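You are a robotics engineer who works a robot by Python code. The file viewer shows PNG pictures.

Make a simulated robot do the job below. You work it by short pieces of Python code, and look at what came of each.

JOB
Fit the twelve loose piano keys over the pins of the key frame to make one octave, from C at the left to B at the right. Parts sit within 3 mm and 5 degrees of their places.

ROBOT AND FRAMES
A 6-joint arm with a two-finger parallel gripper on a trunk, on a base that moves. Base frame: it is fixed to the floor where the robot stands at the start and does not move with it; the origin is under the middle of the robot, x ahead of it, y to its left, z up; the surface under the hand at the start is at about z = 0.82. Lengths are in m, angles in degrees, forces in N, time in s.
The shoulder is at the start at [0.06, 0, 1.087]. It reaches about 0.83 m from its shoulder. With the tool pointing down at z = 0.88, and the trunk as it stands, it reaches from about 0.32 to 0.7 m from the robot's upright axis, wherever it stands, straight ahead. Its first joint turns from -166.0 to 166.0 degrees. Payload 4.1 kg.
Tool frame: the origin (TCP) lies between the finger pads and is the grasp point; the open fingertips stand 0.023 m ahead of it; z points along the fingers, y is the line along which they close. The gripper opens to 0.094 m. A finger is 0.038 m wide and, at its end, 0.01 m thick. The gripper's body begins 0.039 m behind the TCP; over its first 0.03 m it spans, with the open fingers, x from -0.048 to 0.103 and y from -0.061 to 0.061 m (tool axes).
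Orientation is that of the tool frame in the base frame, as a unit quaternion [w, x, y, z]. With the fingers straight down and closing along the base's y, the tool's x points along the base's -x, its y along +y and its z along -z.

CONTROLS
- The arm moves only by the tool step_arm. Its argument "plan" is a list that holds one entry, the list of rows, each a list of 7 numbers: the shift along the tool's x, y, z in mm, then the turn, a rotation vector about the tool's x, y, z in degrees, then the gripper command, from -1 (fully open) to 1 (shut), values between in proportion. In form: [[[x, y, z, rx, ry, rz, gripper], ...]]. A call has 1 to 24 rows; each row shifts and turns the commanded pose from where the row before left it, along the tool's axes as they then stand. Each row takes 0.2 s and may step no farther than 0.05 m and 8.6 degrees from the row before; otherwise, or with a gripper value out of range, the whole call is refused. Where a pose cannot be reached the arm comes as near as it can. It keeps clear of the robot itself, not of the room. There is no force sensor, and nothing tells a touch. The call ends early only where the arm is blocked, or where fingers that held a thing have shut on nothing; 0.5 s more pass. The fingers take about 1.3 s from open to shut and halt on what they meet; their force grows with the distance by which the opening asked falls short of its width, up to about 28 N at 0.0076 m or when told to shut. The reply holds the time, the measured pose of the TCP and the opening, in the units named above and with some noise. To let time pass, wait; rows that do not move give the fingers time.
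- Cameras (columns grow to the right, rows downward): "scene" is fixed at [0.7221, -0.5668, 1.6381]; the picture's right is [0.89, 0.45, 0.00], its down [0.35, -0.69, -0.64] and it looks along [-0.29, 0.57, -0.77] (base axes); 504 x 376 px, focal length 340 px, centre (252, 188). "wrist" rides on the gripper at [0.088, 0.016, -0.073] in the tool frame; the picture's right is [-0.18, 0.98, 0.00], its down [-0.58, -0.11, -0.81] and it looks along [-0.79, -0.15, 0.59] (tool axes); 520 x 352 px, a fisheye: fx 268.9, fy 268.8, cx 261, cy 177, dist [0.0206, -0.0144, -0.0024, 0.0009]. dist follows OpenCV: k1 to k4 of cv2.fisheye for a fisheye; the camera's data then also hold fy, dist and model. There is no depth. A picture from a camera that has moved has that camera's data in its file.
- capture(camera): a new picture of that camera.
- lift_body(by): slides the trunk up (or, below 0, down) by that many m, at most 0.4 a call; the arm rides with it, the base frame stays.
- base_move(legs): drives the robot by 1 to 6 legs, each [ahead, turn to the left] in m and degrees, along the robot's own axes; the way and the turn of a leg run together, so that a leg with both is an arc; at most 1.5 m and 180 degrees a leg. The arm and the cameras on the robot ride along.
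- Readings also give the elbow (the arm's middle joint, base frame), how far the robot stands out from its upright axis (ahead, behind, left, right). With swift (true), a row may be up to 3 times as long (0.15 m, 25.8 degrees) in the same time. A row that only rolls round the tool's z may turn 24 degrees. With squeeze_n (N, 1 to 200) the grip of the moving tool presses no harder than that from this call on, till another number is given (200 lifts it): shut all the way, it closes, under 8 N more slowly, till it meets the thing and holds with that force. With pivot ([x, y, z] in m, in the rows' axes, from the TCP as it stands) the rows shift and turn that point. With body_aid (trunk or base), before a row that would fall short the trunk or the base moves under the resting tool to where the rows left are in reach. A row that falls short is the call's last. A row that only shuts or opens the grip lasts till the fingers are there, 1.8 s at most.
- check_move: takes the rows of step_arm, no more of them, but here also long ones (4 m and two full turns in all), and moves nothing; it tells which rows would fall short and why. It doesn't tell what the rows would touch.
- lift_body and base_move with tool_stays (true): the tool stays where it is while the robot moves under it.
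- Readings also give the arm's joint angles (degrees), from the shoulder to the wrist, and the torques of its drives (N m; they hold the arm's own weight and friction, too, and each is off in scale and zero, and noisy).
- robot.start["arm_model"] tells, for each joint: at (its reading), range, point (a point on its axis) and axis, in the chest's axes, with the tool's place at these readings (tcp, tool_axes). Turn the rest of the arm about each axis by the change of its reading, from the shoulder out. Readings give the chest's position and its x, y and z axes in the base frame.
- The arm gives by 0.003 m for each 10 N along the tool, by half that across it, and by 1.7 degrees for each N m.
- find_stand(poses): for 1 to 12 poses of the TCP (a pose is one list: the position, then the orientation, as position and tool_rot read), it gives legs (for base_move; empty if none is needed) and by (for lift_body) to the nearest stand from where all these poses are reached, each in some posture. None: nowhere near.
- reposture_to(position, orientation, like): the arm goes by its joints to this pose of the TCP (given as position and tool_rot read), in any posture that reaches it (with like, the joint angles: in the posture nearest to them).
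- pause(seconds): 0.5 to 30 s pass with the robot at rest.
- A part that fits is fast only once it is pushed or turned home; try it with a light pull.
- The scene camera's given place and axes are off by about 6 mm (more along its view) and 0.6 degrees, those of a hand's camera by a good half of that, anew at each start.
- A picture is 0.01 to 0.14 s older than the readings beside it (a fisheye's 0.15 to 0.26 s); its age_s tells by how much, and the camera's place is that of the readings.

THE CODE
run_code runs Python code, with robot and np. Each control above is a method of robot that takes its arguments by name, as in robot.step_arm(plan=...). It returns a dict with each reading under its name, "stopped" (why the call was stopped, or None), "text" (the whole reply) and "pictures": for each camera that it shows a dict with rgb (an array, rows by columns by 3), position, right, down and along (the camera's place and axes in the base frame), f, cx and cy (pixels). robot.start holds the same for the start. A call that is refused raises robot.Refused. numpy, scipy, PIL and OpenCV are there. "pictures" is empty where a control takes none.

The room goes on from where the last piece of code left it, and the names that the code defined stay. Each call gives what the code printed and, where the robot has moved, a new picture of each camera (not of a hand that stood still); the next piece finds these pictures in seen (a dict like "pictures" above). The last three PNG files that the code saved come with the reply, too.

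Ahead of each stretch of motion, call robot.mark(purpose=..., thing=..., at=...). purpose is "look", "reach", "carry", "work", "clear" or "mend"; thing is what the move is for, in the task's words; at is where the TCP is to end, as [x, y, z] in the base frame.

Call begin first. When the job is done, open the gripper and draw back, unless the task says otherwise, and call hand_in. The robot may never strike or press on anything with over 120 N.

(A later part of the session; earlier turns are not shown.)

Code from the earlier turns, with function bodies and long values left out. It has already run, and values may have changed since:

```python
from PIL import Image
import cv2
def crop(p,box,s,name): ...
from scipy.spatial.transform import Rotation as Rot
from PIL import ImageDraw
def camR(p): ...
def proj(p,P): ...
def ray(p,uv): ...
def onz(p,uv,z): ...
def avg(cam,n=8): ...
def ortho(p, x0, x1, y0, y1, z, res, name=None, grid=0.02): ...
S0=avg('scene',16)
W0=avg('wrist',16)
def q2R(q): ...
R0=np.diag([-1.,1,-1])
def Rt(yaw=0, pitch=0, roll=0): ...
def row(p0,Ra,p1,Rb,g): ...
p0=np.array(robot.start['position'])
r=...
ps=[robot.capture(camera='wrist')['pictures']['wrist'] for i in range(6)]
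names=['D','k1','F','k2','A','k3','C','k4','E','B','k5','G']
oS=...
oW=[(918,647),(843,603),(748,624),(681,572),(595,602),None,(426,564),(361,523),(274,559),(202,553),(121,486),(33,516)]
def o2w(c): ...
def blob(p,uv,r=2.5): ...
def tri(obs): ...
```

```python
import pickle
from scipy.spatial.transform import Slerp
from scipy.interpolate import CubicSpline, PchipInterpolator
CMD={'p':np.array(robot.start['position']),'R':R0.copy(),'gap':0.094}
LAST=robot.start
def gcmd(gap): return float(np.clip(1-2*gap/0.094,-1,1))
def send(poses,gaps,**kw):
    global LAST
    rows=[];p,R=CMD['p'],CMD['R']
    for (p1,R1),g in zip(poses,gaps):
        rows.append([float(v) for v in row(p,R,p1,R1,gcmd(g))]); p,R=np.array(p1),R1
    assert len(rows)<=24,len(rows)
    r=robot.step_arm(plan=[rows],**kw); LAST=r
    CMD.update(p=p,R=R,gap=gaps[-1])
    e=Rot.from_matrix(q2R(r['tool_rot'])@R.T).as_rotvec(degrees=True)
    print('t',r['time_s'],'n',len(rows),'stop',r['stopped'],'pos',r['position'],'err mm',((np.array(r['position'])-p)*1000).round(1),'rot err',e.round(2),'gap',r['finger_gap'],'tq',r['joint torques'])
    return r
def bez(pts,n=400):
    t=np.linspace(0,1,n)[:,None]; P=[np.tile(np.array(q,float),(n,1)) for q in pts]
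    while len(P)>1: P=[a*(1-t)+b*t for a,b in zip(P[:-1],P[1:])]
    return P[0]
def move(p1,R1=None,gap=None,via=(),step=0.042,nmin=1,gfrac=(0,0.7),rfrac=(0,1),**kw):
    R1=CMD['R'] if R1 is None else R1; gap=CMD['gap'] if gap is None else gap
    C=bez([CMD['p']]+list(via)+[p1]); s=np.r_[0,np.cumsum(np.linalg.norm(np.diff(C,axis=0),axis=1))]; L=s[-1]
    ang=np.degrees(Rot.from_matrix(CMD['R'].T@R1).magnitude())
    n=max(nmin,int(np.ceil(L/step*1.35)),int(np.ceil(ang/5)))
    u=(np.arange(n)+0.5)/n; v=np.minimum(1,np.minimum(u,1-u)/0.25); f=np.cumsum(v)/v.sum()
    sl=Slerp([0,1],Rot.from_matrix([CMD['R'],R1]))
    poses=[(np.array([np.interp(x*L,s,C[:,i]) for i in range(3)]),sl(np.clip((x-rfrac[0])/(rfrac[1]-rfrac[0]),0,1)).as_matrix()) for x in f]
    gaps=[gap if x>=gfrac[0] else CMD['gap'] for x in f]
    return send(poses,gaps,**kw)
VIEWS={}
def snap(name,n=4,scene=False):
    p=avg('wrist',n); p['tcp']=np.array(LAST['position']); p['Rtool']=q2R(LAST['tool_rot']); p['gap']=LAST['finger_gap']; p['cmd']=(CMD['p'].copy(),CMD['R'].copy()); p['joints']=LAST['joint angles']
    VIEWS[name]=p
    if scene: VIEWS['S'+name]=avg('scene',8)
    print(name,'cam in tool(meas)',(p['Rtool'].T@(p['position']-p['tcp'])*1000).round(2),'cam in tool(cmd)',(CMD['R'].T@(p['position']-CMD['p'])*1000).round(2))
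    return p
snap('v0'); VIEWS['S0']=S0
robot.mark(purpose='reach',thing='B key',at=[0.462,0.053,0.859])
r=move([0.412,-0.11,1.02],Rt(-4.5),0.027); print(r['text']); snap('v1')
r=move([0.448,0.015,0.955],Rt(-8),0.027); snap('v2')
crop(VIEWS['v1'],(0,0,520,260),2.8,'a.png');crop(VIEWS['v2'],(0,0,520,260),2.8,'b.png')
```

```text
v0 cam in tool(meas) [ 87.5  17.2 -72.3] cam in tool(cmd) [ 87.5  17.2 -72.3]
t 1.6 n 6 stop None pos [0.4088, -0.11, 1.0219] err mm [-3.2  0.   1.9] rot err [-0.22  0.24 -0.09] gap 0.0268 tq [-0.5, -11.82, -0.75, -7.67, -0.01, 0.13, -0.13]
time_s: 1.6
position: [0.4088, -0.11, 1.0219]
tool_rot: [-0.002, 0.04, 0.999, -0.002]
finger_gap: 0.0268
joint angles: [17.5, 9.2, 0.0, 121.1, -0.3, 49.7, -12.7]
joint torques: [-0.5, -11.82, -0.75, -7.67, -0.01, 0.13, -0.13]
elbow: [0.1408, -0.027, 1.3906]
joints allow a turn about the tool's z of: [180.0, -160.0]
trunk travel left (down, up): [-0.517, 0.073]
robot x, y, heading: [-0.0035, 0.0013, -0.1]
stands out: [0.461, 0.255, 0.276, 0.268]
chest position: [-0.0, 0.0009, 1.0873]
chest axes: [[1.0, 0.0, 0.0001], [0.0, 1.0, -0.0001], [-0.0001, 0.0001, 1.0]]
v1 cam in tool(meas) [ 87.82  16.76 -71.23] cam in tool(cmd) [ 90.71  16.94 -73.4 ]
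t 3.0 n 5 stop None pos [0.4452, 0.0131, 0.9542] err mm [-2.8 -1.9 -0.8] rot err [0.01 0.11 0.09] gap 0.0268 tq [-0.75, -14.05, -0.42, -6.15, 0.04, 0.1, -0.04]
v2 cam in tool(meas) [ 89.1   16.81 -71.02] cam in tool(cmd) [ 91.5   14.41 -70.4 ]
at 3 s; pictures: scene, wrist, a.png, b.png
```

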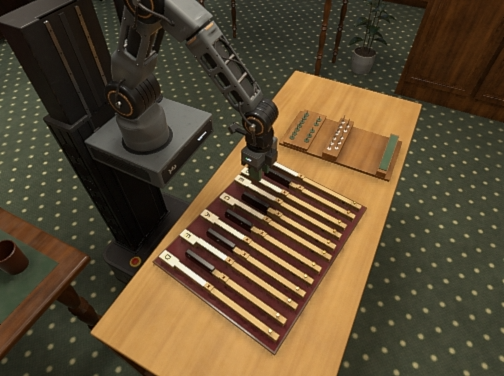

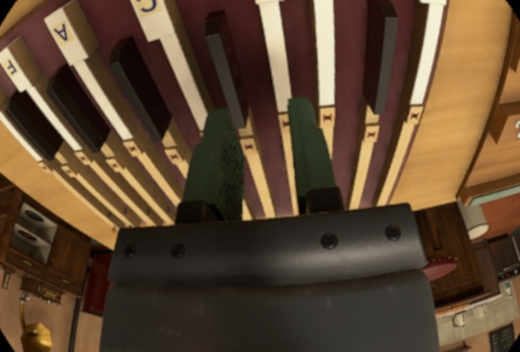

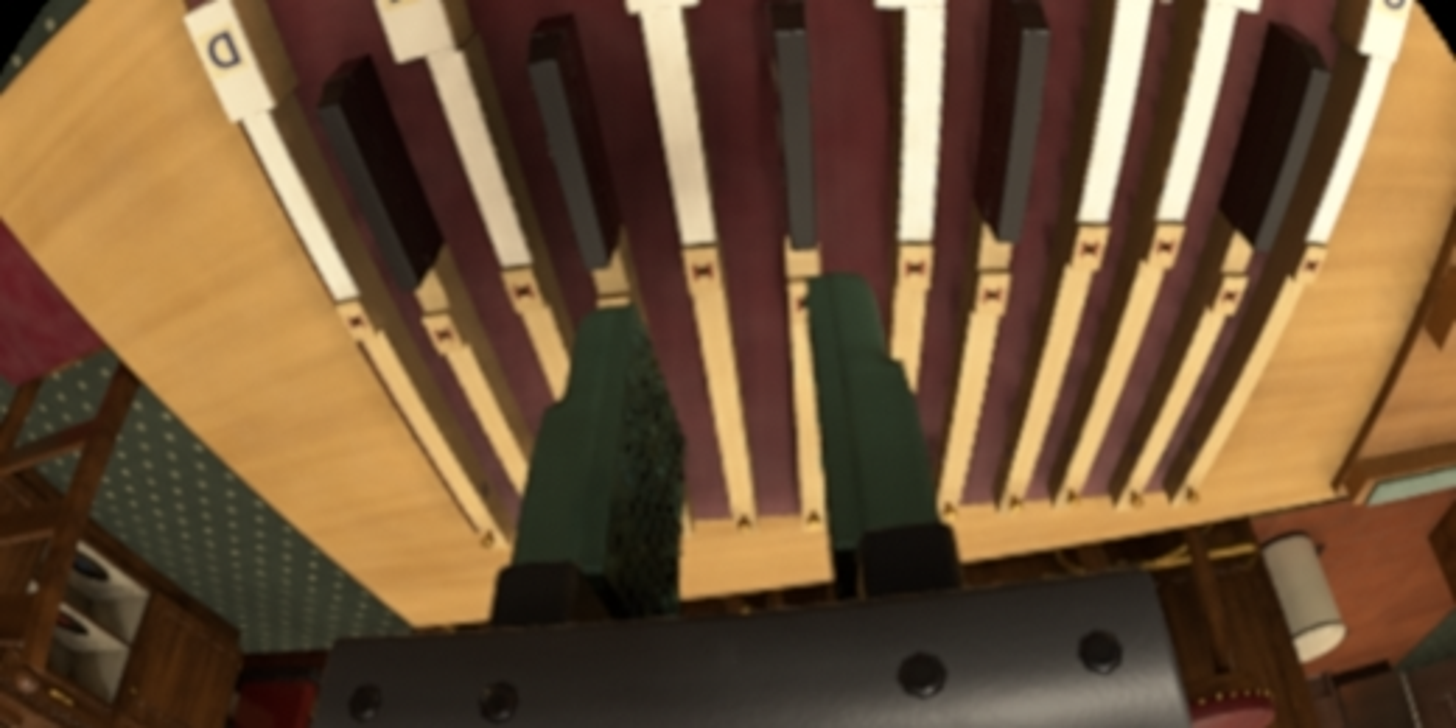

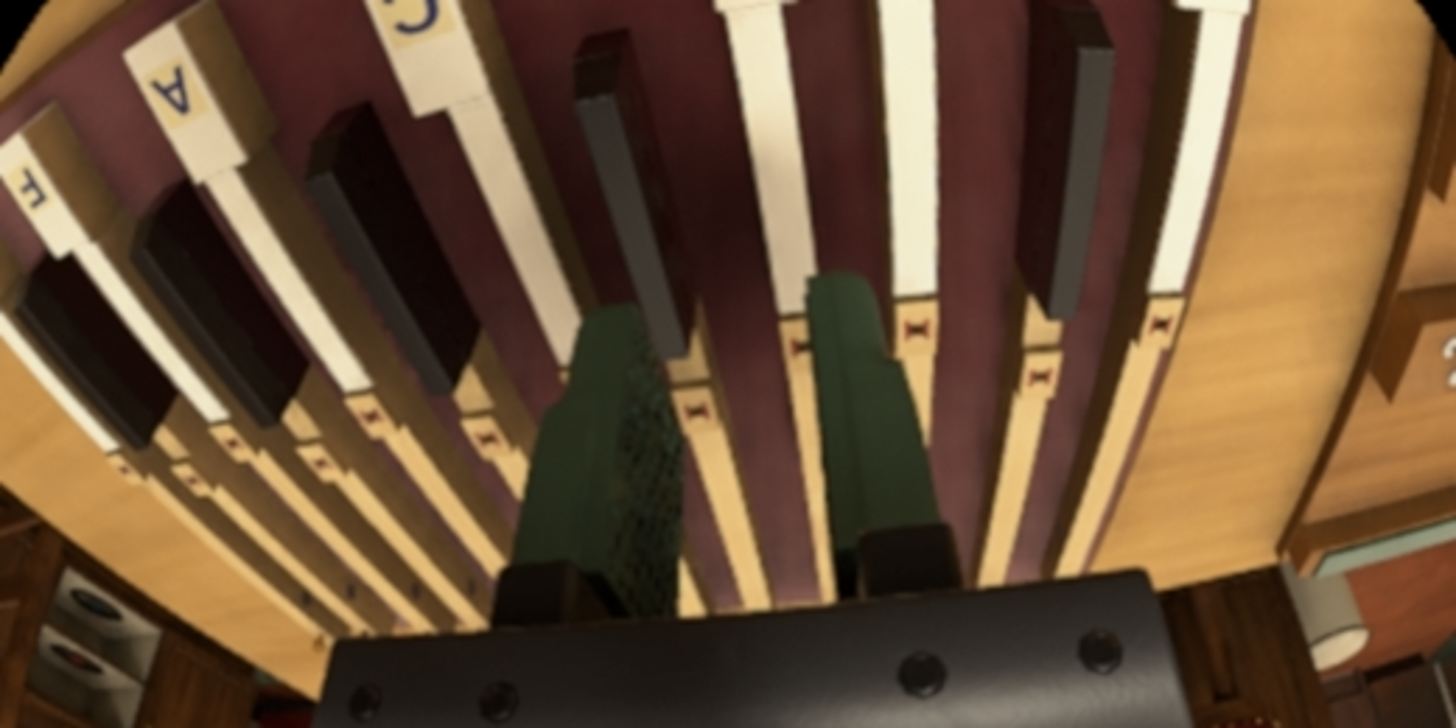

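```python
p=seen['wrist']; q=VIEWS['v2']
print(p['position'],q['position'],p['along'],q['along'],p['right'],q['right'])
a=robot.capture(camera='wrist')['pictures']['wrist']; print(a['position'],a['along'],a['age_s'])
g=lambda p: cv2.cvtColor(p['rgb'],cv2.COLOR_RGB2GRAY).astype(np.float32)[0:96,60:440]
print(cv2.phaseCorrelate(g(p),g(q)),cv2.phaseCorrelate(g(a),g(q)))
for n in('v0','v1','v2'):
    v=VIEWS[n]; print(n,(camR(v)@v['Rtool']).round(4).tolist())
crop(q,(170,80,360,230),7,'a.png')
print(type(robot),[m for m in dir(robot) if not m.startswith('_')])
```

```text
[0.3594 0.042  1.0254] [0.3594 0.042  1.0254] [ 0.763  -0.2565 -0.5934] [ 0.763  -0.2565 -0.5934] [3.191e-01 9.477e-01 5.000e-04] [3.191e-01 9.477e-01 5.000e-04]
[0.3594 0.042  1.0254] [ 0.763  -0.2565 -0.5934] 0.216
((0.019211113913740974, 0.002172969896562904), 0.9972068058947722) ((0.01047275451824703, -0.004373106961779172), 0.9935628788338767)
v0 [[-0.183, 0.9831, -0.0001], [-0.5824, -0.1085, -0.8057], [-0.7921, -0.1474, 0.5924]]
v1 [[-0.1839, 0.983, -0.0012], [-0.5805, -0.1096, -0.8069], [-0.7932, -0.1477, 0.5907]]
v2 [[-0.1856, 0.9826, -0.001], [-0.5814, -0.1106, -0.8061], [-0.7922, -0.149, 0.5918]]
<class '__main__.Robot'> ['Refused', 'start']
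at 3 s; pictures: a.png
```

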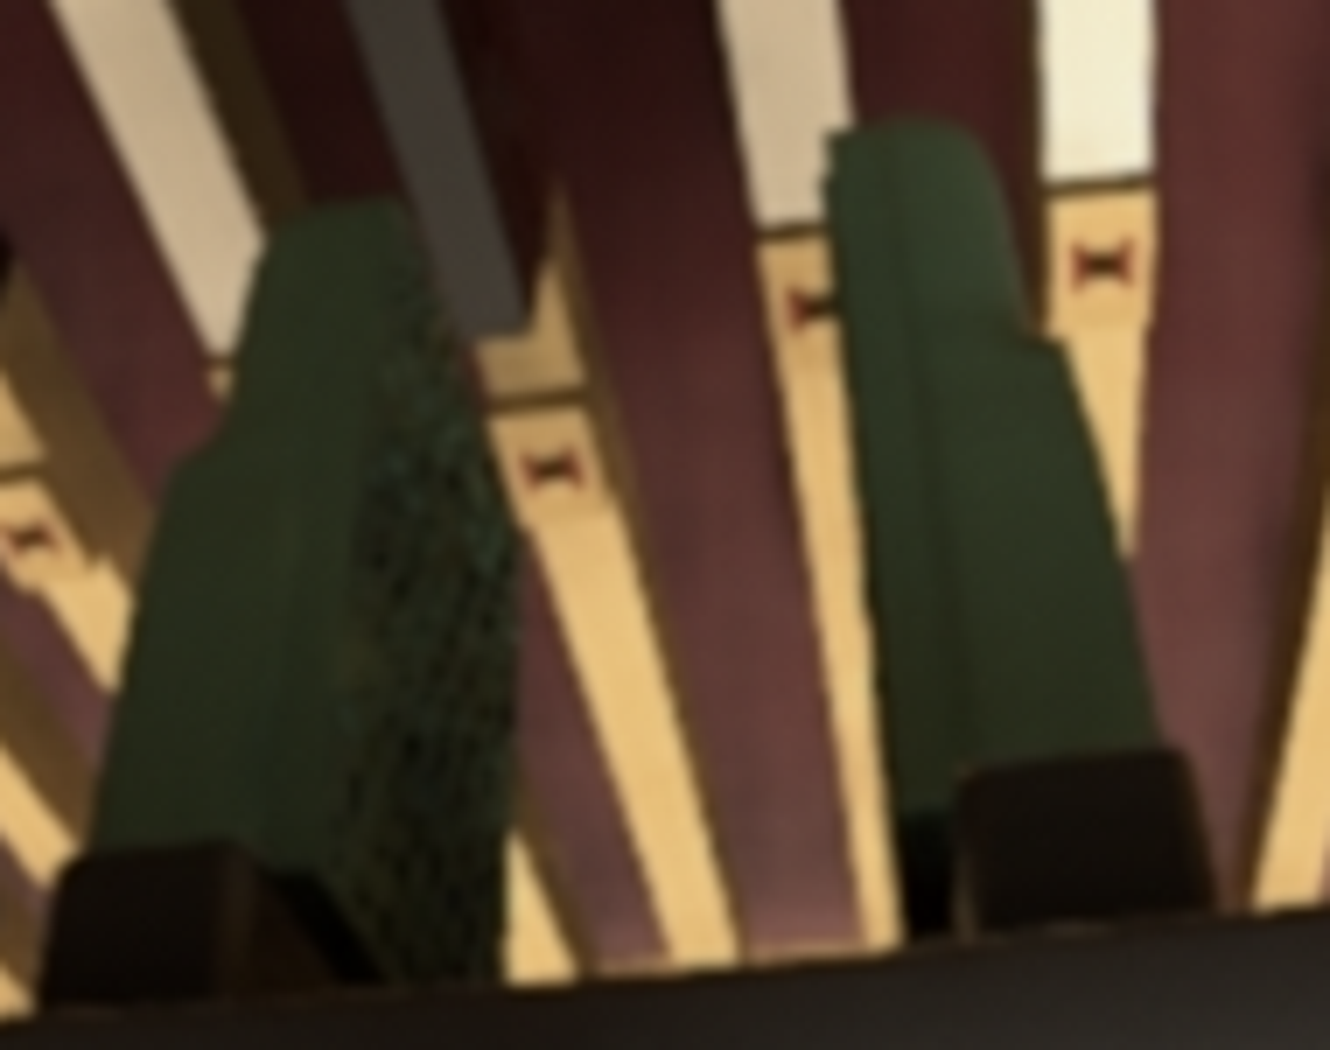

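```python
from scipy.optimize import least_squares
from scipy.ndimage import map_coordinates, gaussian_filter1d
import time
Mr=Rot.from_matrix(np.array([[-0.183,0.9831,0],[-0.5824,-0.1085,-0.8057],[-0.7921,-0.1474,0.5924]])).as_matrix()  # rows: cam axes in tool
Mt=np.array([0.088,0.0164,-0.0727])
def rv(a): return cv2.Rodrigues(np.radians(np.asarray(a,float)))[0]
def toolpose(v):
    if 'tp' not in v:
        R=Rot.from_matrix(camR(v).T@Mr).as_matrix(); v['tp']=(v['position']-R@Mt,R)
    return v['tp']
PAR={};PRI={}
def addp(n,val,sig):
    PAR[n]=np.atleast_1d(np.array(val,float)); PRI[n]=(PAR[n].copy(),np.ones_like(PAR[n])*sig)
# units: mm, deg
addp('mount',[0]*6,[3,3,3,.4,.4,.4]); addp('scene',[0]*6,[7,7,7,.6,.6,.6]); addp('fs',[0,0],[.01,.01])
addp('bias',[0,0],0.5)
def vtool(n,P=None):
    P=P or PAR; p,R=toolpose(VIEWS[n]); d=P.get('d'+n)
    if d is not None: p=p+d[:3]/1000; R=rv(d[3:])@R
    return p,R
def cam(n,P=None):
    P=P or PAR; v=VIEWS[n]; c={k:v[k] for k in('f','cx','cy','fy','dist','model','rgb','f32') if k in v}
    if n[0]=='S':
        d=P['scene']; pos=v['position']+d[:3]/1000; C=camR(v)@rv(d[3:]).T; c['f']=v['f']*(1+P['fs'][1]/100)
    else:
        p,R=vtool(n,P); d=P['mount']; pos=p+R@(Mt+d[:3]/1000); C=Mr@rv(d[3:]).T@R.T
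        c['f']=v['f']*(1+P['fs'][0]/100); c['fy']=v['fy']*(1+P['fs'][0]/100)
    c.update(position=pos,right=C[0],down=C[1],along=C[2]); return c
init={'D':(472.7,-309.2,-9),'k1':(494.4,-272.4,-8.7),'F':(483.6,-225.6,-8.6),'k2':(510,-192.3,-9),'A':(495,-150.3,-9),'k3':(522.5,-113.5,-9),'C':(513.5,-67.1,-9),'k4':(534.4,-34.9,-9),'E':(516.3,7.7,-9),'B':(519.3,43.5,-9),'k5':(552.8,83.5,-9),'G':(538.6,127.5,-8.5)}
for k,v in init.items(): addp('key'+k,v,[10,10,3])
WH='CDEFGAB'; SEMI={'C':0,'C#':1,'D':2,'D#':3,'E':4,'F':5,'F#':6,'G':7,'G#':8,'A':9,'A#':10,'B':11}
for i,k in enumerate(WH): addp('off'+k,-( (i+.5)*23.5-(SEMI[k]+.5)*164.5/12),1.0)
for n,v,s in [('zmat',823,5),('Hw',23.5,.01),('Hb',27,3),('Hs',20.5,3),('Hk',35,3),('wt',12.7,1),('ws',12.7,1),('wh',22.5,1),('wk',10,2),('Lsh',107,4),('Lf',156,4),('Lb',11,3),('Lr',200,4),('Lk1',122,5),('Lk2',35,5)]: addp(n,v,s)
STATE={}  # per view: object -> where
def where(vn,k): return STATE.get(vn,{}).get(k,'mat')
def objpose(o,vn,P):
    w=where(vn,o)
    if o=='frame':
        x,y,z,a=P['frame']; return np.array([x,y,z])/1000,rv([0,0,a])
    if o=='tool': return vtool(vn,P)
    if w=='mat':
        x,y,a=P['key'+o]; return np.array([x,y,P['zmat'][0]])/1000,rv([0,0,a])
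    if w.startswith('hand'):
        p,R=vtool(vn[1:] if vn[0]=='S' else vn,P); d=P[w]; Rb=R@R0
        return p+Rb@d[:3]/1000,Rb@rv(d[3:])
    d=P[w]; return d[:3]/1000,rv(d[3:])
def keylines(k,P):
    g=lambda n:P[n][0]
    # line: (a,b,outward normal, polarity(+1 inside brighter))
    L={}
    for s,t in((1,'L'),(-1,'R')):
        L['st'+t]=((g('Lb')+12,s*g('ws')/2,g('Hs')),(g('Lr')-35,s*g('ws')/2,g('Hs')),(0,s,0),1)
        L['bt'+t]=((-8,s*g('ws')/2,g('Hb')),(6,s*g('ws')/2,g('Hb')),(0,s,0),1)
        if k in WH:
            H=g('Hw');o=g('off'+k)
            L['tl'+t]=((-g('Lsh')+4,s*g('wt')/2,H),(-g('Lb')-3,s*g('wt')/2,H),(0,s,0),1)
            L['hd'+t]=((-g('Lf')+3,o+s*g('wh')/2,H),(-g('Lsh')-2,o+s*g('wh')/2,H),(0,s,0),1)
            if s*PRI['off'+k][0][0]>-1.6: L['sh'+t]=((-g('Lsh'),s*(g('wt')/2+1.4),H),(-g('Lsh'),o+s*(g('wh')/2-1.4),H),(1,0,0),1)
        else:
            L['kt'+t]=((-g('Lk1')+3,s*g('wk')/2,g('Hk')),(-g('Lk2')-3,s*g('wk')/2,g('Hk')),(0,s,0),2)
    if k in WH:
        L['fr']=((-g('Lf'),o-8,H),(-g('Lf'),o+8,H),(-1,0,0),1)
    else:
        L['kf']=((-g('Lk1'),-2.5,g('Hk')),(-g('Lk1'),2.5,g('Hk')),(-1,0,0),2)
    L['end']=((g('Lr'),-2,g('Hs')),(g('Lr'),2,g('Hs')),(1,0,0),1)
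    return L
def keypts(k,P): return {'hole':(0,0,P['Hb'][0])}
def keyboxes(k,P):
    g=lambda n:P[n][0]
    B=[((-g('Lb'),-6.3,0),(g('Lb'),6.3,g('Hb'))),((-40,-6.3,0),(g('Lr'),6.3,g('Hs')))]
    if k in WH: B+=[((-g('Lsh'),-6.3,0),(0,6.3,g('Hw'))),((-g('Lf'),g('off'+k)-11.2,0),(-g('Lsh'),g('off'+k)+11.2,g('Hw')))]
    else: B+=[((-g('Lk1'),-5,0),(-g('Lk2'),5,g('Hk')))]
    return B
def lines(o,P,vn=None): return framelines(P) if o=='frame' else toollines(P,vn) if o=='tool' else keylines(o,P)
def pts(o,P): return framepts(P) if o=='frame' else keypts(o,P)
def toolboxes(gap):
    h=gap*500
    return [((-20,h-.7,-60),(20,h+11,24)),((-20,-h-11,-60),(20,-h+.7,24)),((-21,h,-60),(21,h+14,4)),((-21,-h-14,-60),(21,-h,4)),((-50,-70,-200),(42,70,-38))]
def occluded(vn,X,c,skip=None):
    oc=np.zeros(len(X),bool); obs=[(k,keyboxes(k,PAR)) for k in names]
    if 'frame' in PAR: obs.append(('frame',frameboxes(PAR)))
    if vn[0]!='S': obs.append(('tool',toolboxes(VIEWS[vn]['gap'])))
    elif vn[1:] in VIEWS: obs.append(('tool',toolboxes(VIEWS[vn[1:]]['gap'])+[((-60,-70,-260),(110,70,-38))]))
    for o,B in obs:
        if o==skip: continue
        p,R=objpose(o,vn[1:] if (o=='tool' and vn[0]=='S') else vn,PAR); a=((X-p)@R)*1000; b=((c['position']-p)@R)*1000; d=b-a; d/=np.linalg.norm(d,axis=1,keepdims=True); d[np.abs(d)<1e-9]=1e-9
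        for lo,hi in B:
            t1=(np.array(lo)-a)/d;t2=(np.array(hi)-a)/d; tn=np.minimum(t1,t2).max(1); tf=np.maximum(t1,t2).min(1)
            oc|=(tf>np.maximum(tn,1.0))
    return oc
MEAS={}
GAM=1.0
def measure(vn,objs,rng=3,only=None,minc=25):
    c=cam(vn); G=c['f32'][...,1]; Hh,Ww=G.shape
    for o in objs:
        p,R=objpose(o,vn,PAR)
        for ln,(a,b,nr,pol) in lines(o,PAR,vn).items():
            if only and not any(ln.startswith(x) for x in only): continue
            MEAS.pop((vn,o,ln),None)
            A=p+R@np.array(a)/1000;B=p+R@np.array(b)/1000
            n=int(np.clip(np.linalg.norm(proj(c,A)-proj(c,B))/2,2,60))
            X=A+(B-A)*np.linspace(0,1,n)[:,None]; uv=proj(c,X); t=proj(c,X+(B-A)/np.linalg.norm(B-A)*1e-4)-uv; t/=np.linalg.norm(t,axis=1,keepdims=True)
            N=np.stack([-t[:,1],t[:,0]],1); nw=R@np.array(nr)*1e-3; sc=((proj(c,X+nw)-uv)*N).sum(1); N*=np.sign(sc)[:,None]; sc=np.abs(sc)
            mm=np.minimum(2.0/np.maximum(sc,1e-3),6)[:,None]
            sk='tool' if o=='tool' else None
            ok=(uv[:,0]>4)&(uv[:,0]<Ww-5)&(uv[:,1]>3)&(uv[:,1]<Hh-5)&~occluded(vn,X,c,sk)&~occluded(vn,X+nw*mm,c,o)&~occluded(vn,X-nw*mm,c,o)&(sc>0.22)
            if vn[0]!='S': ok&=np.hypot(uv[:,0]-261,uv[:,1]-177)<285
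            s=np.arange(-rng-3,rng+3.01,0.25); out=[];outn=[]
            for u,nn in zip(uv[ok],N[ok]):
                q=u+s[:,None]*nn; pr=map_coordinates(G,[q[:,1],q[:,0]],order=1,mode='nearest')
                if pol<0: pr=-pr
                d=-gaussian_filter1d(pr,2.0,order=1); w=np.abs(s)<=rng; i=np.argmax(np.where(w,d,-1e9))
                if abs(s[i])>=rng-0.01: continue
                if pr[i-8]-pr[i+8]<(minc if abs(pol)==1 else 10): continue
                dd=np.clip(d[i-8:i+9]-0.35*d[i],0,None); e=(dd*s[i-8:i+9]).sum()/dd.sum()
                out.append(u+e*nn);outn.append(nn)
            if len(out)>=1: MEAS[(vn,o,ln)]=dict(type='l',uv=np.array(out),n=np.array(outn),pol=pol)
        if o in names and (not only or 'hole' in only):
            MEAS.pop((vn,o,'hole'),None)
            X=p+R@np.array(keypts(o,PAR)['hole'])/1000; XX=X+np.array([[0,0,0],[4,5,0],[4,-5,0],[-4,5,0],[-4,-5,0]])@R.T/1000
            u=proj(c,X)
            if not occluded(vn,XX,c).any() and 6<u[0]<Ww-6 and 6<u[1]<Hh-6:
                U,V=np.meshgrid(np.arange(-6,6.1,.25),np.arange(-4.5,4.6,.25)); ctr=np.zeros(2)
                for it in range(8):
                    Q=proj(c,X+np.stack([U+ctr[0],V+ctr[1],0*U],-1)@R.T/1000); I=map_coordinates(G,[Q[...,1],Q[...,0]],order=1)
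                    bg=np.minimum(I[:,:4].mean(1),I[:,-4:].mean(1))[:,None]; w=np.clip(1-I/bg-0.05,0,None)*bg
                    if w.sum()<=0: break
                    ctr[0]+=(w*U).sum()/w.sum()
                if w.sum()>0 and abs(ctr[0])<4.5: MEAS[(vn,o,'hole')]=dict(type='p',uv=proj(c,X+R@np.array([ctr[0],(w*V).sum()/w.sum(),0])/1000))
def resid(P,keys,detail=False):
    cs={};os_={};ls={};out=[]
    for key in keys:
        vn,o,ln=key;m=MEAS[key]
        if vn not in cs: cs[vn]=cam(vn,P); cs[vn]['R']=camR(cs[vn])
        c=cs[vn]
        if (vn,o) not in os_: os_[vn,o]=objpose(o,vn,P)
        p,R=os_[vn,o]
        if m['type']=='p':
            if (o,'p') not in ls: ls[o,'p']=pts(o,P)
            r=(proj(c,p+R@np.array(ls[o,'p'][ln])/1000)-m['uv']); w=1/m.get('sig',0.2)
        else:
            lk=(o,vn) if o=='tool' else o
            if lk not in ls: ls[lk]=lines(o,P,vn)
            a,b=ls[lk][ln][:2]
            A=c['R']@(p+R@np.array(a)/1000-c['position']);B=c['R']@(p+R@np.array(b)/1000-c['position'])
            n=np.array([A[1]*B[2]-A[2]*B[1],A[2]*B[0]-A[0]*B[2],A[0]*B[1]-A[1]*B[0]])
            if m.get('f')!=c['f']:
                c0=dict(c,right=[1,0,0],down=[0,1,0],along=[0,0,1]); m['r0']=ray(c0,m['uv']); m['r1']=ray(c0,m['uv']+m['n'])-m['r0']; m['f']=c['f']
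            r=(m['r0']@n)/(m['r1']@n)-(P['bias'][int(vn[0]=='S')] if m['pol']==1 else 0); w=1/np.sqrt(0.2**2+len(r)*m.get('sig',0.08)**2)
        out.append(r if detail else r*w)
    return out if detail else np.concatenate(out)
def deps(n,key):
    vn,o,ln=key
    if n[0]=='d' and n[1:] in VIEWS: return vn==n[1:] or vn=='S'+n[1:]
    if n.startswith('key'): return o==n[3:] and where(vn,o)=='mat'
    if n.startswith('off'): return o==n[3:]
    if n.startswith('hand') or n.startswith('set'): return where(vn,o)==n
    if n=='scene': return vn[0]=='S'
    if n=='mount': return vn[0]!='S'
    if n=='frame' or n.startswith('f_'): return o=='frame'
    return True
SIG={}
def fit(free,keys=None,iters=5,show=True):
    keys=list(MEAS) if keys is None else keys
    sizes=[len(x) for x in resid(PAR,keys,True)]; st=np.r_[0,np.cumsum(sizes)]
    idx=[(n,i) for n in free for i in range(len(PAR[n]))]
    sub={n:[j for j,k in enumerate(keys) if deps(n,k)] for n in free}
    rows_={n:np.concatenate([np.arange(st[j],st[j+1]) for j in sub[n]]) if sub[n] else None for n in free}
    for it in range(iters):
        r=resid(PAR,keys); px=np.concatenate(resid(PAR,keys,True)); J=np.zeros((len(r),len(idx)))
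        for j,(n,i) in enumerate(idx):
            if rows_[n] is None: continue
            PAR[n][i]+=1e-3; J[rows_[n],j]=(resid(PAR,[keys[q] for q in sub[n]])-r[rows_[n]])/1e-3; PAR[n][i]-=1e-3
        sc=max(0.5,2.5*np.median(np.abs(px)))*(3 if it==0 else 1); w=1/(1+(px/sc)**2)
        pm=np.array([PAR[n][i]-PRI[n][0][i] for n,i in idx]); ps=np.array([PRI[n][1][i] for n,i in idx])
        Hs=J.T@(J*w[:,None])+np.diag(1/ps**2); dx=-np.linalg.solve(Hs,J.T@(w*r)+pm/ps**2)
        for (n,i),d in zip(idx,dx): PAR[n][i]+=d
        if np.abs(dx).max()<2e-3 and it>0: break
    sd=np.sqrt(np.diag(np.linalg.inv(Hs))); px=np.concatenate(resid(PAR,keys,True))
    for n in free: SIG[n]=np.array([s for (m,i),s in zip(idx,sd) if m==n])
    if show:
        print('n',len(px),'median px',np.median(np.abs(px)).round(3),'rms',np.sqrt(np.mean(px**2)).round(3))
        for n in (free if show is True else show): print(' ',n,PAR[n].round(2),'+-',SIG[n].round(2))
def overlay(vn,objs,name,box=None,s=3):
    c=cam(vn); box=box or (0,0,c['rgb'].shape[1],c['rgb'].shape[0] if vn[0]=='S' else 250)
    im=Image.fromarray(c['rgb']).crop(box); im=im.resize((int(im.width*s),int(im.height*s)),Image.BICUBIC); d=ImageDraw.Draw(im)
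    T=lambda uv:(np.asarray(uv)-box[:2]+0.5)*s-0.5
    for o in objs:
        p,R=objpose(o,vn,PAR)
        for ln,l in lines(o,PAR,vn).items():
            a,b=np.array(l[0]),np.array(l[1]); X=p+(a+(b-a)*np.linspace(0,1,15)[:,None])@R.T/1000
            d.line([tuple(u) for u in T(proj(c,X))],fill=(0,255,255))
        if o!='tool':
          for pn,a in pts(o,PAR).items():
            u=T(proj(c,p+R@np.array(a)/1000)); d.ellipse([u[0]-3,u[1]-3,u[0]+3,u[1]+3],outline=(0,255,255))
    for (v,o,ln),m in MEAS.items():
        if v==vn and o in objs:
            for u in T(np.atleast_2d(m['uv'])): d.rectangle([u[0]-.5,u[1]-.5,u[0]+.5,u[1]+.5],fill=(255,0,0))
    im.save(name)
np.set_printoptions(suppress=True,linewidth=160)
for n in('v0','v1','v2'): addp('d'+n,[0]*6,[.4,.4,.4,.1,.1,.1])
t=time.time()
VS=['S0','v0','v1','v2']
for vn in VS: measure(vn,names,rng=4,only=['tl','st','hd','fr','hole'])
KP=['key'+k for k in names]
fit(KP+['mount','scene','zmat'],show=['mount','scene','zmat'])
DIM=['Hb','Hs','Hk','wt','ws','wh','wk','Lsh','Lf','Lr','Lk1']+['off'+k for k in WH]
for rep in range(2):
    for vn in VS: measure(vn,names,rng=2.5)
    fit(KP+['mount','scene','zmat','bias','dv0','dv1','dv2']+DIM,show=rep==1)
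print(time.time()-t)
overlay('v1',names,'a.png');overlay('v2',names,'b.png');overlay('S0',names,'c.png',(140,140,380,365),5)
```

```text
n 2900 median px 0.325 rms 0.512
  mount [-28.88  -5.56   3.87   0.23  -0.88  -0.62] +- [1.46 2.05 2.36 0.01 0.04 0.07]
  scene [23.37  3.85 -5.1  -0.03 -0.68  0.52] +- [2.32 1.82 2.62 0.08 0.09 0.08]
  zmat [823.13] +- [2.38]
n 5303 median px 0.08 rms 0.187
  keyD [ 474.01 -309.03   -8.83] +- [1.94 1.94 0.13]
  keyk1 [ 495.85 -271.92   -8.93] +- [1.93 1.92 0.13]
  keyF [ 485.07 -224.76   -8.83] +- [1.92 1.92 0.13]
  keyk2 [ 511.26 -191.47   -8.91] +- [1.91 1.91 0.13]
  keyA [ 496.55 -148.94   -8.85] +- [1.92 1.92 0.13]
  keyk3 [ 523.45 -111.84   -8.95] +- [1.91 1.91 0.13]
  keyC [515.2  -64.5   -8.87] +- [1.92 1.93 0.13]
  keyk4 [535.89 -32.31  -8.92] +- [1.92 1.93 0.13]
  keyE [517.61  11.03  -8.88] +- [1.95 1.96 0.13]
  keyB [520.94  47.12  -8.91] +- [1.97 1.98 0.13]
  keyk5 [554.42  87.04  -9.03] +- [1.98 1.98 0.14]
  keyG [539.71 131.29  -8.97] +- [2.02 2.02 0.14]
  mount [ 2.06 -1.78 -0.44  0.1  -0.15 -0.16] +- [2.06 2.09 2.42 0.06 0.07 0.13]
  scene [ 8.21 -1.35  1.51  0.09  0.26  0.14] +- [2.41 2.07 2.8  0.07 0.08 0.13]
  zmat [820.08] +- [2.46]
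  bias [0.33 0.31] +- [0.03 0.02]
  dv0 [-0.38  0.51 -0.79  0.16 -0.09 -0.09] +- [0.36 0.35 0.29 0.06 0.06 0.06]
  dv1 [ 0.54 -0.95  1.05 -0.06 -0.13  0.16] +- [0.25 0.24 0.24 0.06 0.06 0.06]
  dv2 [-0.22  0.41 -0.24 -0.07  0.23 -0.05] +- [0.34 0.34 0.28 0.06 0.06 0.06]
  Hb [26.83] +- [0.07]
  Hs [21.73] +- [0.09]
  Hk [34.9] +- [0.06]
  wt [12.77] +- [0.07]
  ws [12.93] +- [0.09]
  wh [22.68] +- [0.09]
  wk [9.67] +- [0.05]
  Lsh [109.72] +- [0.24]
  Lf [159.76] +- [0.34]
  Lr [202.33] +- [0.48]
  Lk1 [122.01] +- [0.27]
  offC [-4.93] +- [0.08]
  offD [-0.94] +- [0.12]
  offE [2.86] +- [0.16]
  offF [-6.78] +- [0.1]
  offG [-3.04] +- [0.18]
  offA [1.01] +- [0.1]
  offB [4.62] +- [0.2]
5.554144620895386
at 3 s; pictures: a.png, b.png, c.png
```

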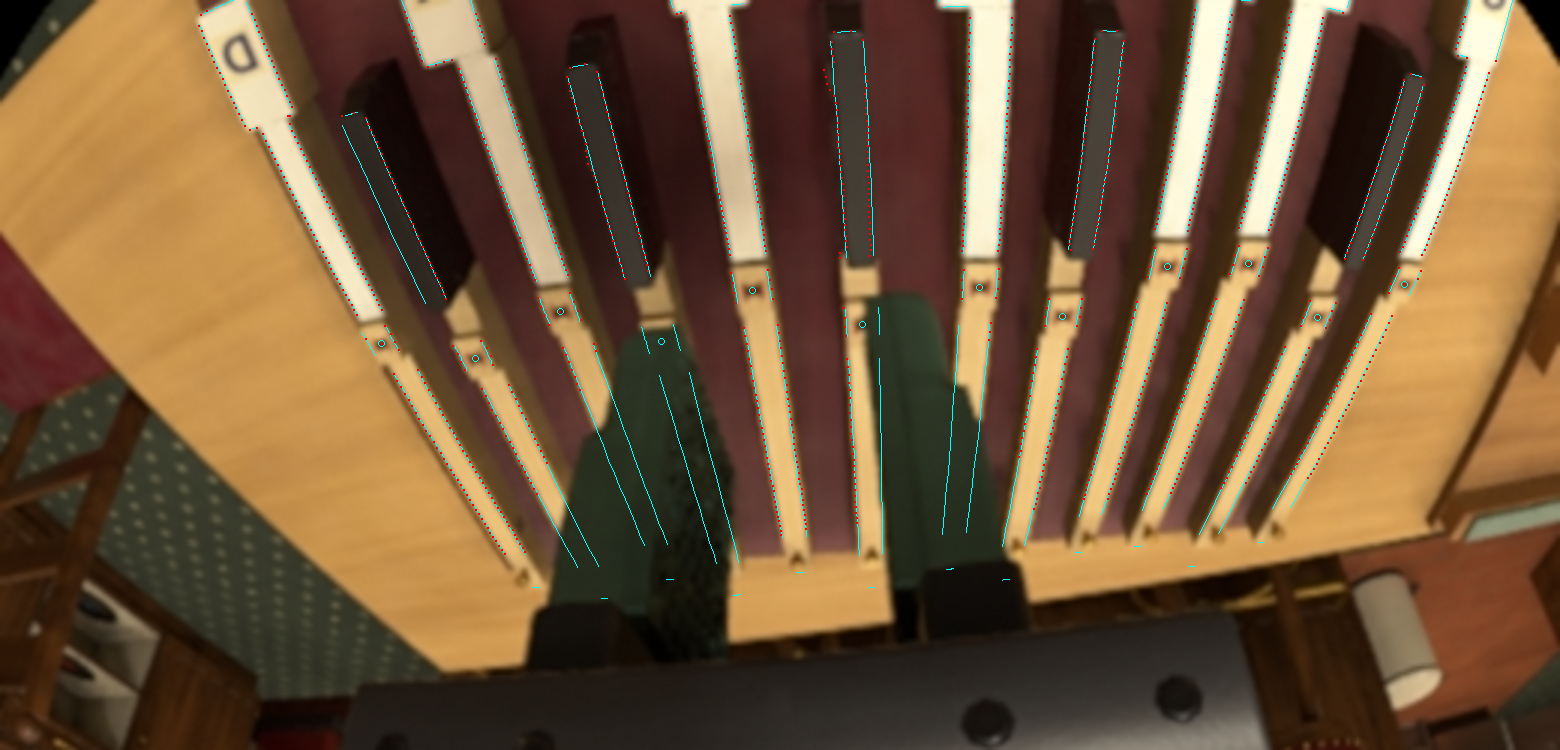

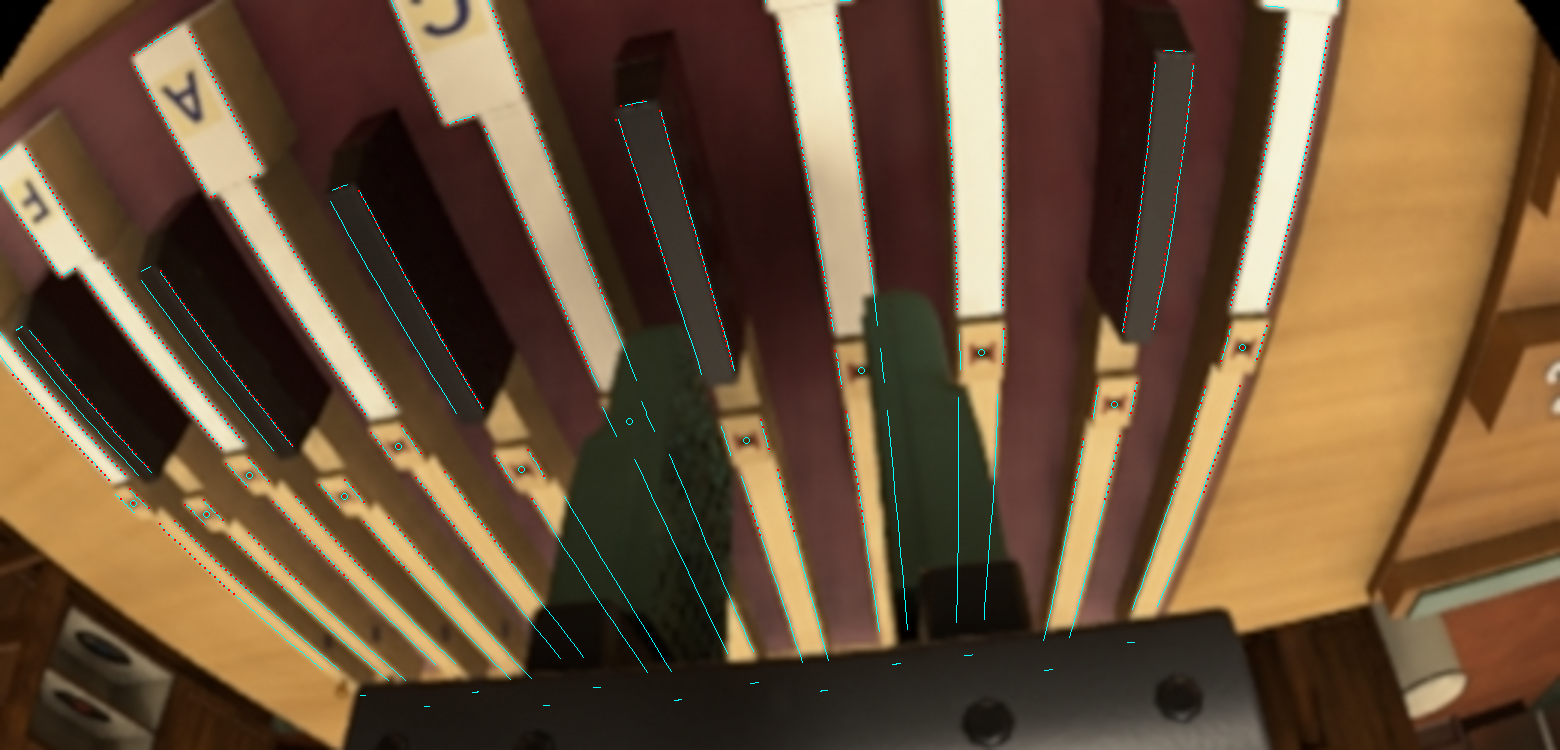

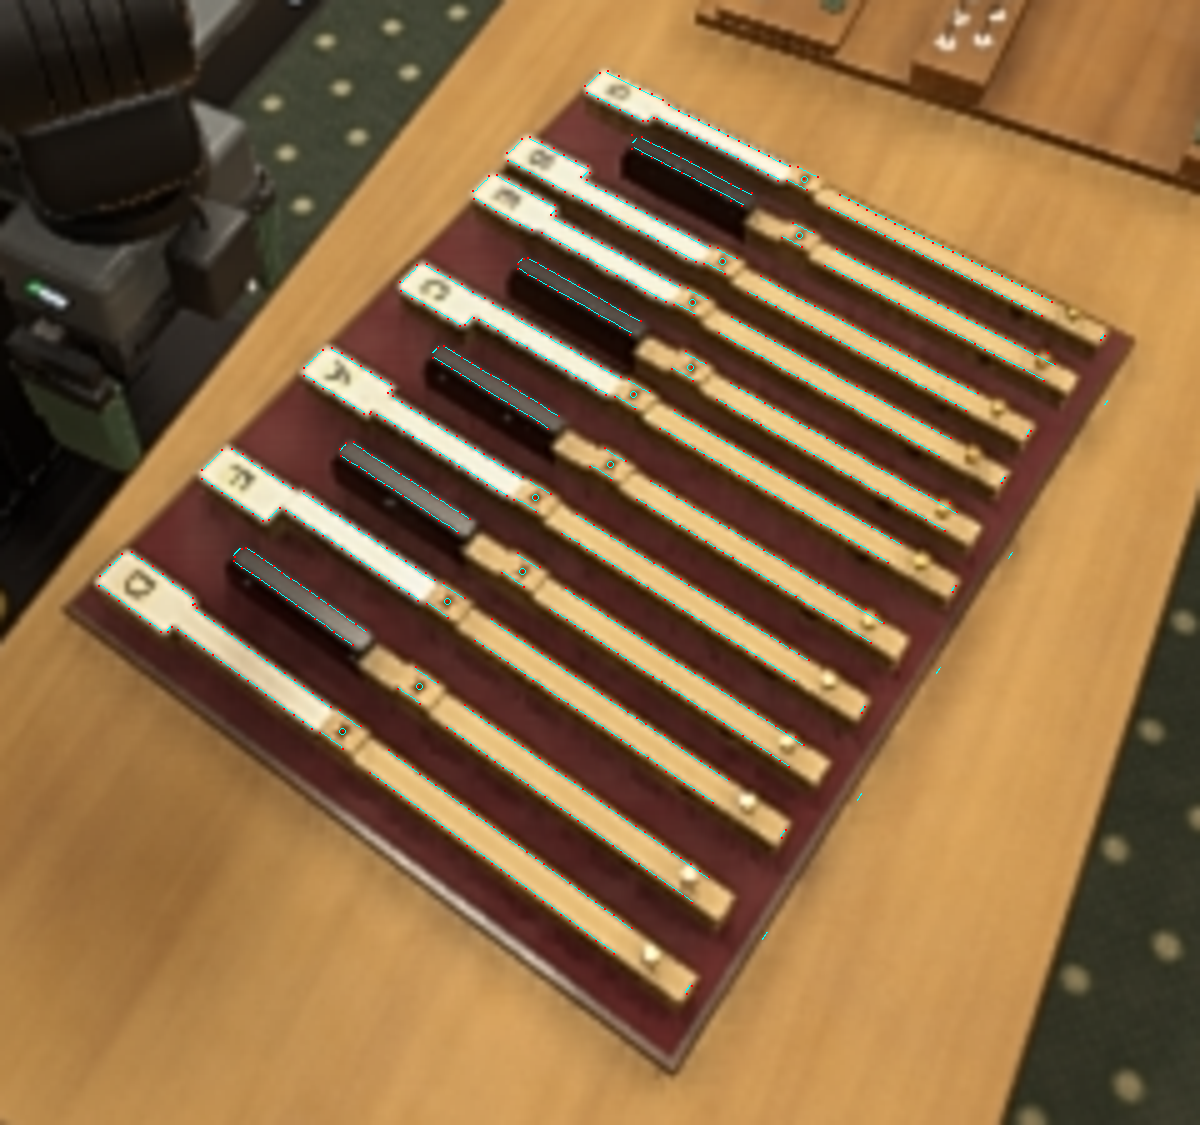

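```python
def toolcam(P):
    v=VIEWS['v0']; d=P['mount']; C=Mr@rv(d[3:]).T
    return dict({k:v[k] for k in('f','cx','cy','fy','dist','model')},position=Mt+d[:3]/1000,right=C[0],down=C[1],along=C[2])
FO=[(94.1,-1,1,(163.1,120.9)),(94.1,-1,-1,(189.4,164.9)),(94.1,1,1,(361.4,90.6)),(94.1,1,-1,(355.7,142.9)),(26.8,-1,1,(227.1,108.3)),(26.8,-1,-1,(244.6,155.7)),(26.8,1,1,(288.3,99.3))]
def f(x):
    c=toolcam({'mount':np.r_[x[:3],PAR['mount'][3:]]})
    return np.concatenate([proj(c,np.array([sx*x[3],sy*(g/2+x[4]),23])/1000)-(np.array(uv)-.5) for g,sy,sx,uv in FO])
s=least_squares(f,[0,0,0,19,0]); print(s.x.round(2),s.fun.round(2))
def gam(p,g=0.55): return (255*(p['f32']/255)**g).astype(np.uint8)
crop(gam(VIEWS['v0']),(100,80,440,240),4.5,'a.png');crop(gam(VIEWS['v1']),(170,80,360,230),7,'b.png')
for n in('v0','v1','v2'):
    v=VIEWS[n]; p,R=vtool(n); print(n,'fit-cmd',((p-v['cmd'][0])*1000).round(1),Rot.from_matrix(R@v['cmd'][1].T).as_rotvec(degrees=True).round(2),'read-fit',((v['tcp']-p)*1000).round(1),Rot.from_matrix(v['Rtool']@R.T).as_rotvec(degrees=True).round(2))
```

```text
[ 4.3  -0.65 -1.81 17.58  0.77] [ 0.04 -0.96 -0.48 -1.44 -0.03  1.19  0.23  0.98  0.17 -0.33 -0.18  0.62 -0.01 -0.17]
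v0 fit-cmd [ 0.1  1.3 -1.2] [ 0.16 -0.09 -0.09] read-fit [-0.1 -1.3  1.2] [-0.16  0.09  0.09]
v1 fit-cmd [-2.3 -0.6  1.7] [-0.25 -0.02  0.02] read-fit [-0.9  0.6  0.2] [ 0.03  0.26 -0.11]
v2 fit-cmd [-4.1 -1.1 -2.7] [-0.03  0.28 -0.12] read-fit [ 1.3 -0.8  1.9] [ 0.04 -0.17  0.2 ]
at 3 s; pictures: a.png, b.png
```

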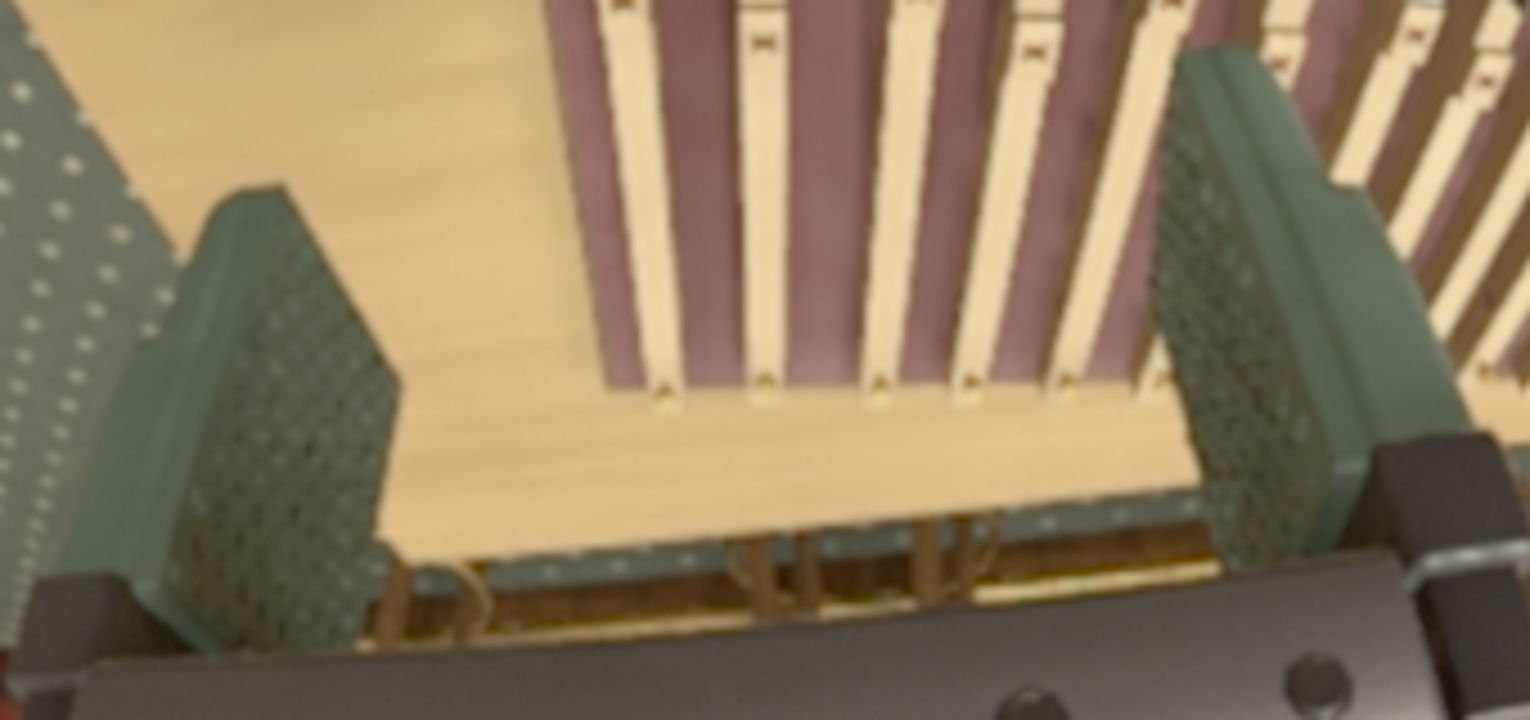

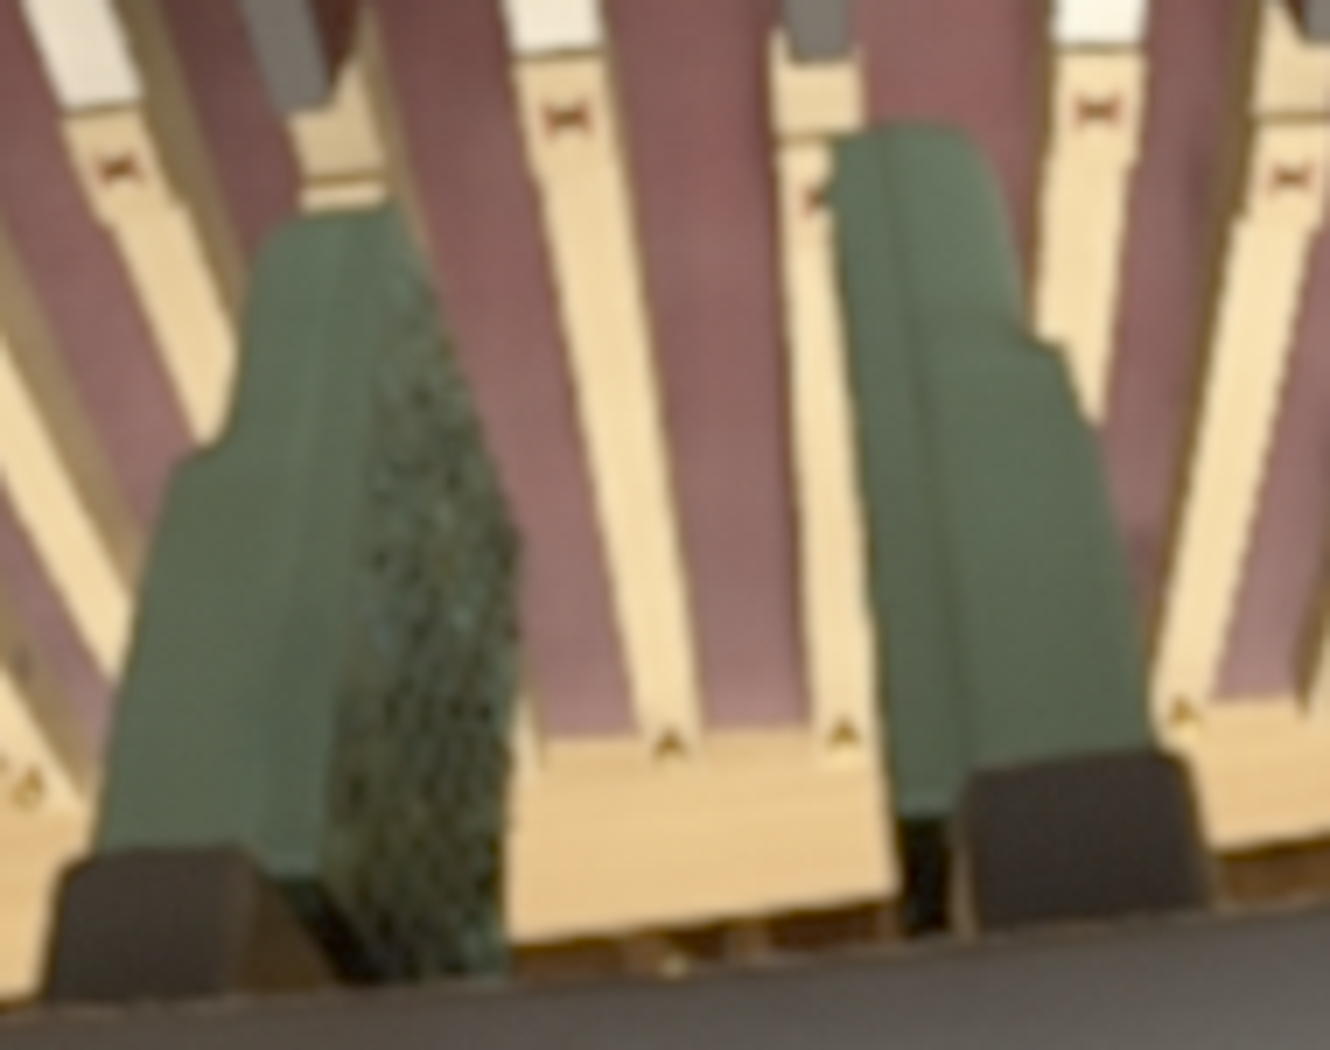

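```python
A=np.mean([VIEWS[n]['f32'] for n in('v0','v1','v2')],0)
G=np.log(A.mean(2)+3)
def circ(G,uv,r):
    uv=np.array(uv,float)
    for it in range(4):
        P=[]
        for a in np.linspace(0,2*np.pi,48,endpoint=False):
            d=np.array([np.cos(a),np.sin(a)]); s=np.arange(r-4,r+4,0.1); q=uv+s[:,None]*d
            g=gaussian_filter1d(map_coordinates(G,[q[:,1],q[:,0]],order=3),4,order=1); P.append(q[np.argmax(g)])
        e=cv2.fitEllipse(np.array(P,np.float32)); uv=np.array(e[0])
    return e
E=[circ(G,u,r) for u,r in(((130,250.5),6),((178,250.5),7),((329,240.5),8.5),((392.5,232.5),7.5))]
print(E)
c=toolcam(PAR); d=ray(c,np.array([e[0] for e in E])); print(d/np.hypot(d[:,0],d[:,2])[:,None], np.degrees(np.arctan2(d[:,2],-d[:,0])))
# body edge
v=VIEWS['v1']; Gg=np.max([VIEWS[n]['f32'][...,0] for n in('v0','v1','v2')],0)
out=[]
for x in range(130,405,8):
    y0=int(np.interp(x,[125,260,408],[227,219,204])); pr=Gg[y0-6:y0+7,x]; g=-np.diff(pr); 
    if g.max()>20:
        w=np.clip(g-0.3*g.max(),0,None); out.append((x,y0-6+0.5+(w*np.arange(len(w))).sum()/w.sum()))
d=ray(c,np.array(out)); print(np.c_[d[:,1]/np.hypot(d[:,0],d[:,2]),np.degrees(np.arctan2(d[:,2],-d[:,0]))].round(3))
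crop(gam({'f32':A}),(90,190,440,300),4,'a.png')
```

```text
[((129.5603485107422, 250.07334899902344), (9.149663925170898, 13.057991981506348), 57.106998443603516), ((177.84579467773438, 249.7659149169922), (11.6386079788208, 15.2936372756958), 48.27886199951172), ((328.7568664550781, 240.5067596435547), (14.316622734069824, 17.13153839111328), 83.51846313476562), ((392.2875061035156, 231.79872131347656), (13.39148235321045, 15.546233177185059), 88.11451721191406)]
[[-0.92972182 -0.76058583  0.3682626 ]
 [-0.92912209 -0.51331293  0.36977309]
 [-0.92894398  0.08065222  0.37022032]
 [-0.92803647  0.32535188  0.37248934]] [21.60850699 21.70162411 21.72920556 21.86922363]
[[-0.753 27.852]
 [-0.708 27.533]
 [-0.665 27.54 ]
 [-0.623 27.759]
 [-0.583 28.034]
 [-0.544 27.676]
 [-0.333 27.531]
 [-0.3   27.59 ]
 [-0.268 27.571]
 [-0.236 27.638]
 [-0.205 27.633]
 [-0.174 27.646]
 [-0.144 27.661]
 [-0.114 27.671]
 [-0.084 27.67 ]
 [-0.054 27.642]
 [-0.024 27.74 ]
 [ 0.065 27.685]
 [ 0.095 27.675]
 [ 0.125 27.694]
 [ 0.156 27.704]
 [ 0.186 27.791]
 [ 0.217 27.681]
 [ 0.248 27.765]
 [ 0.28  27.81 ]
 [ 0.312 27.931]
 [ 0.345 27.778]
 [ 0.378 27.825]]
at 3 s; pictures: a.png
```

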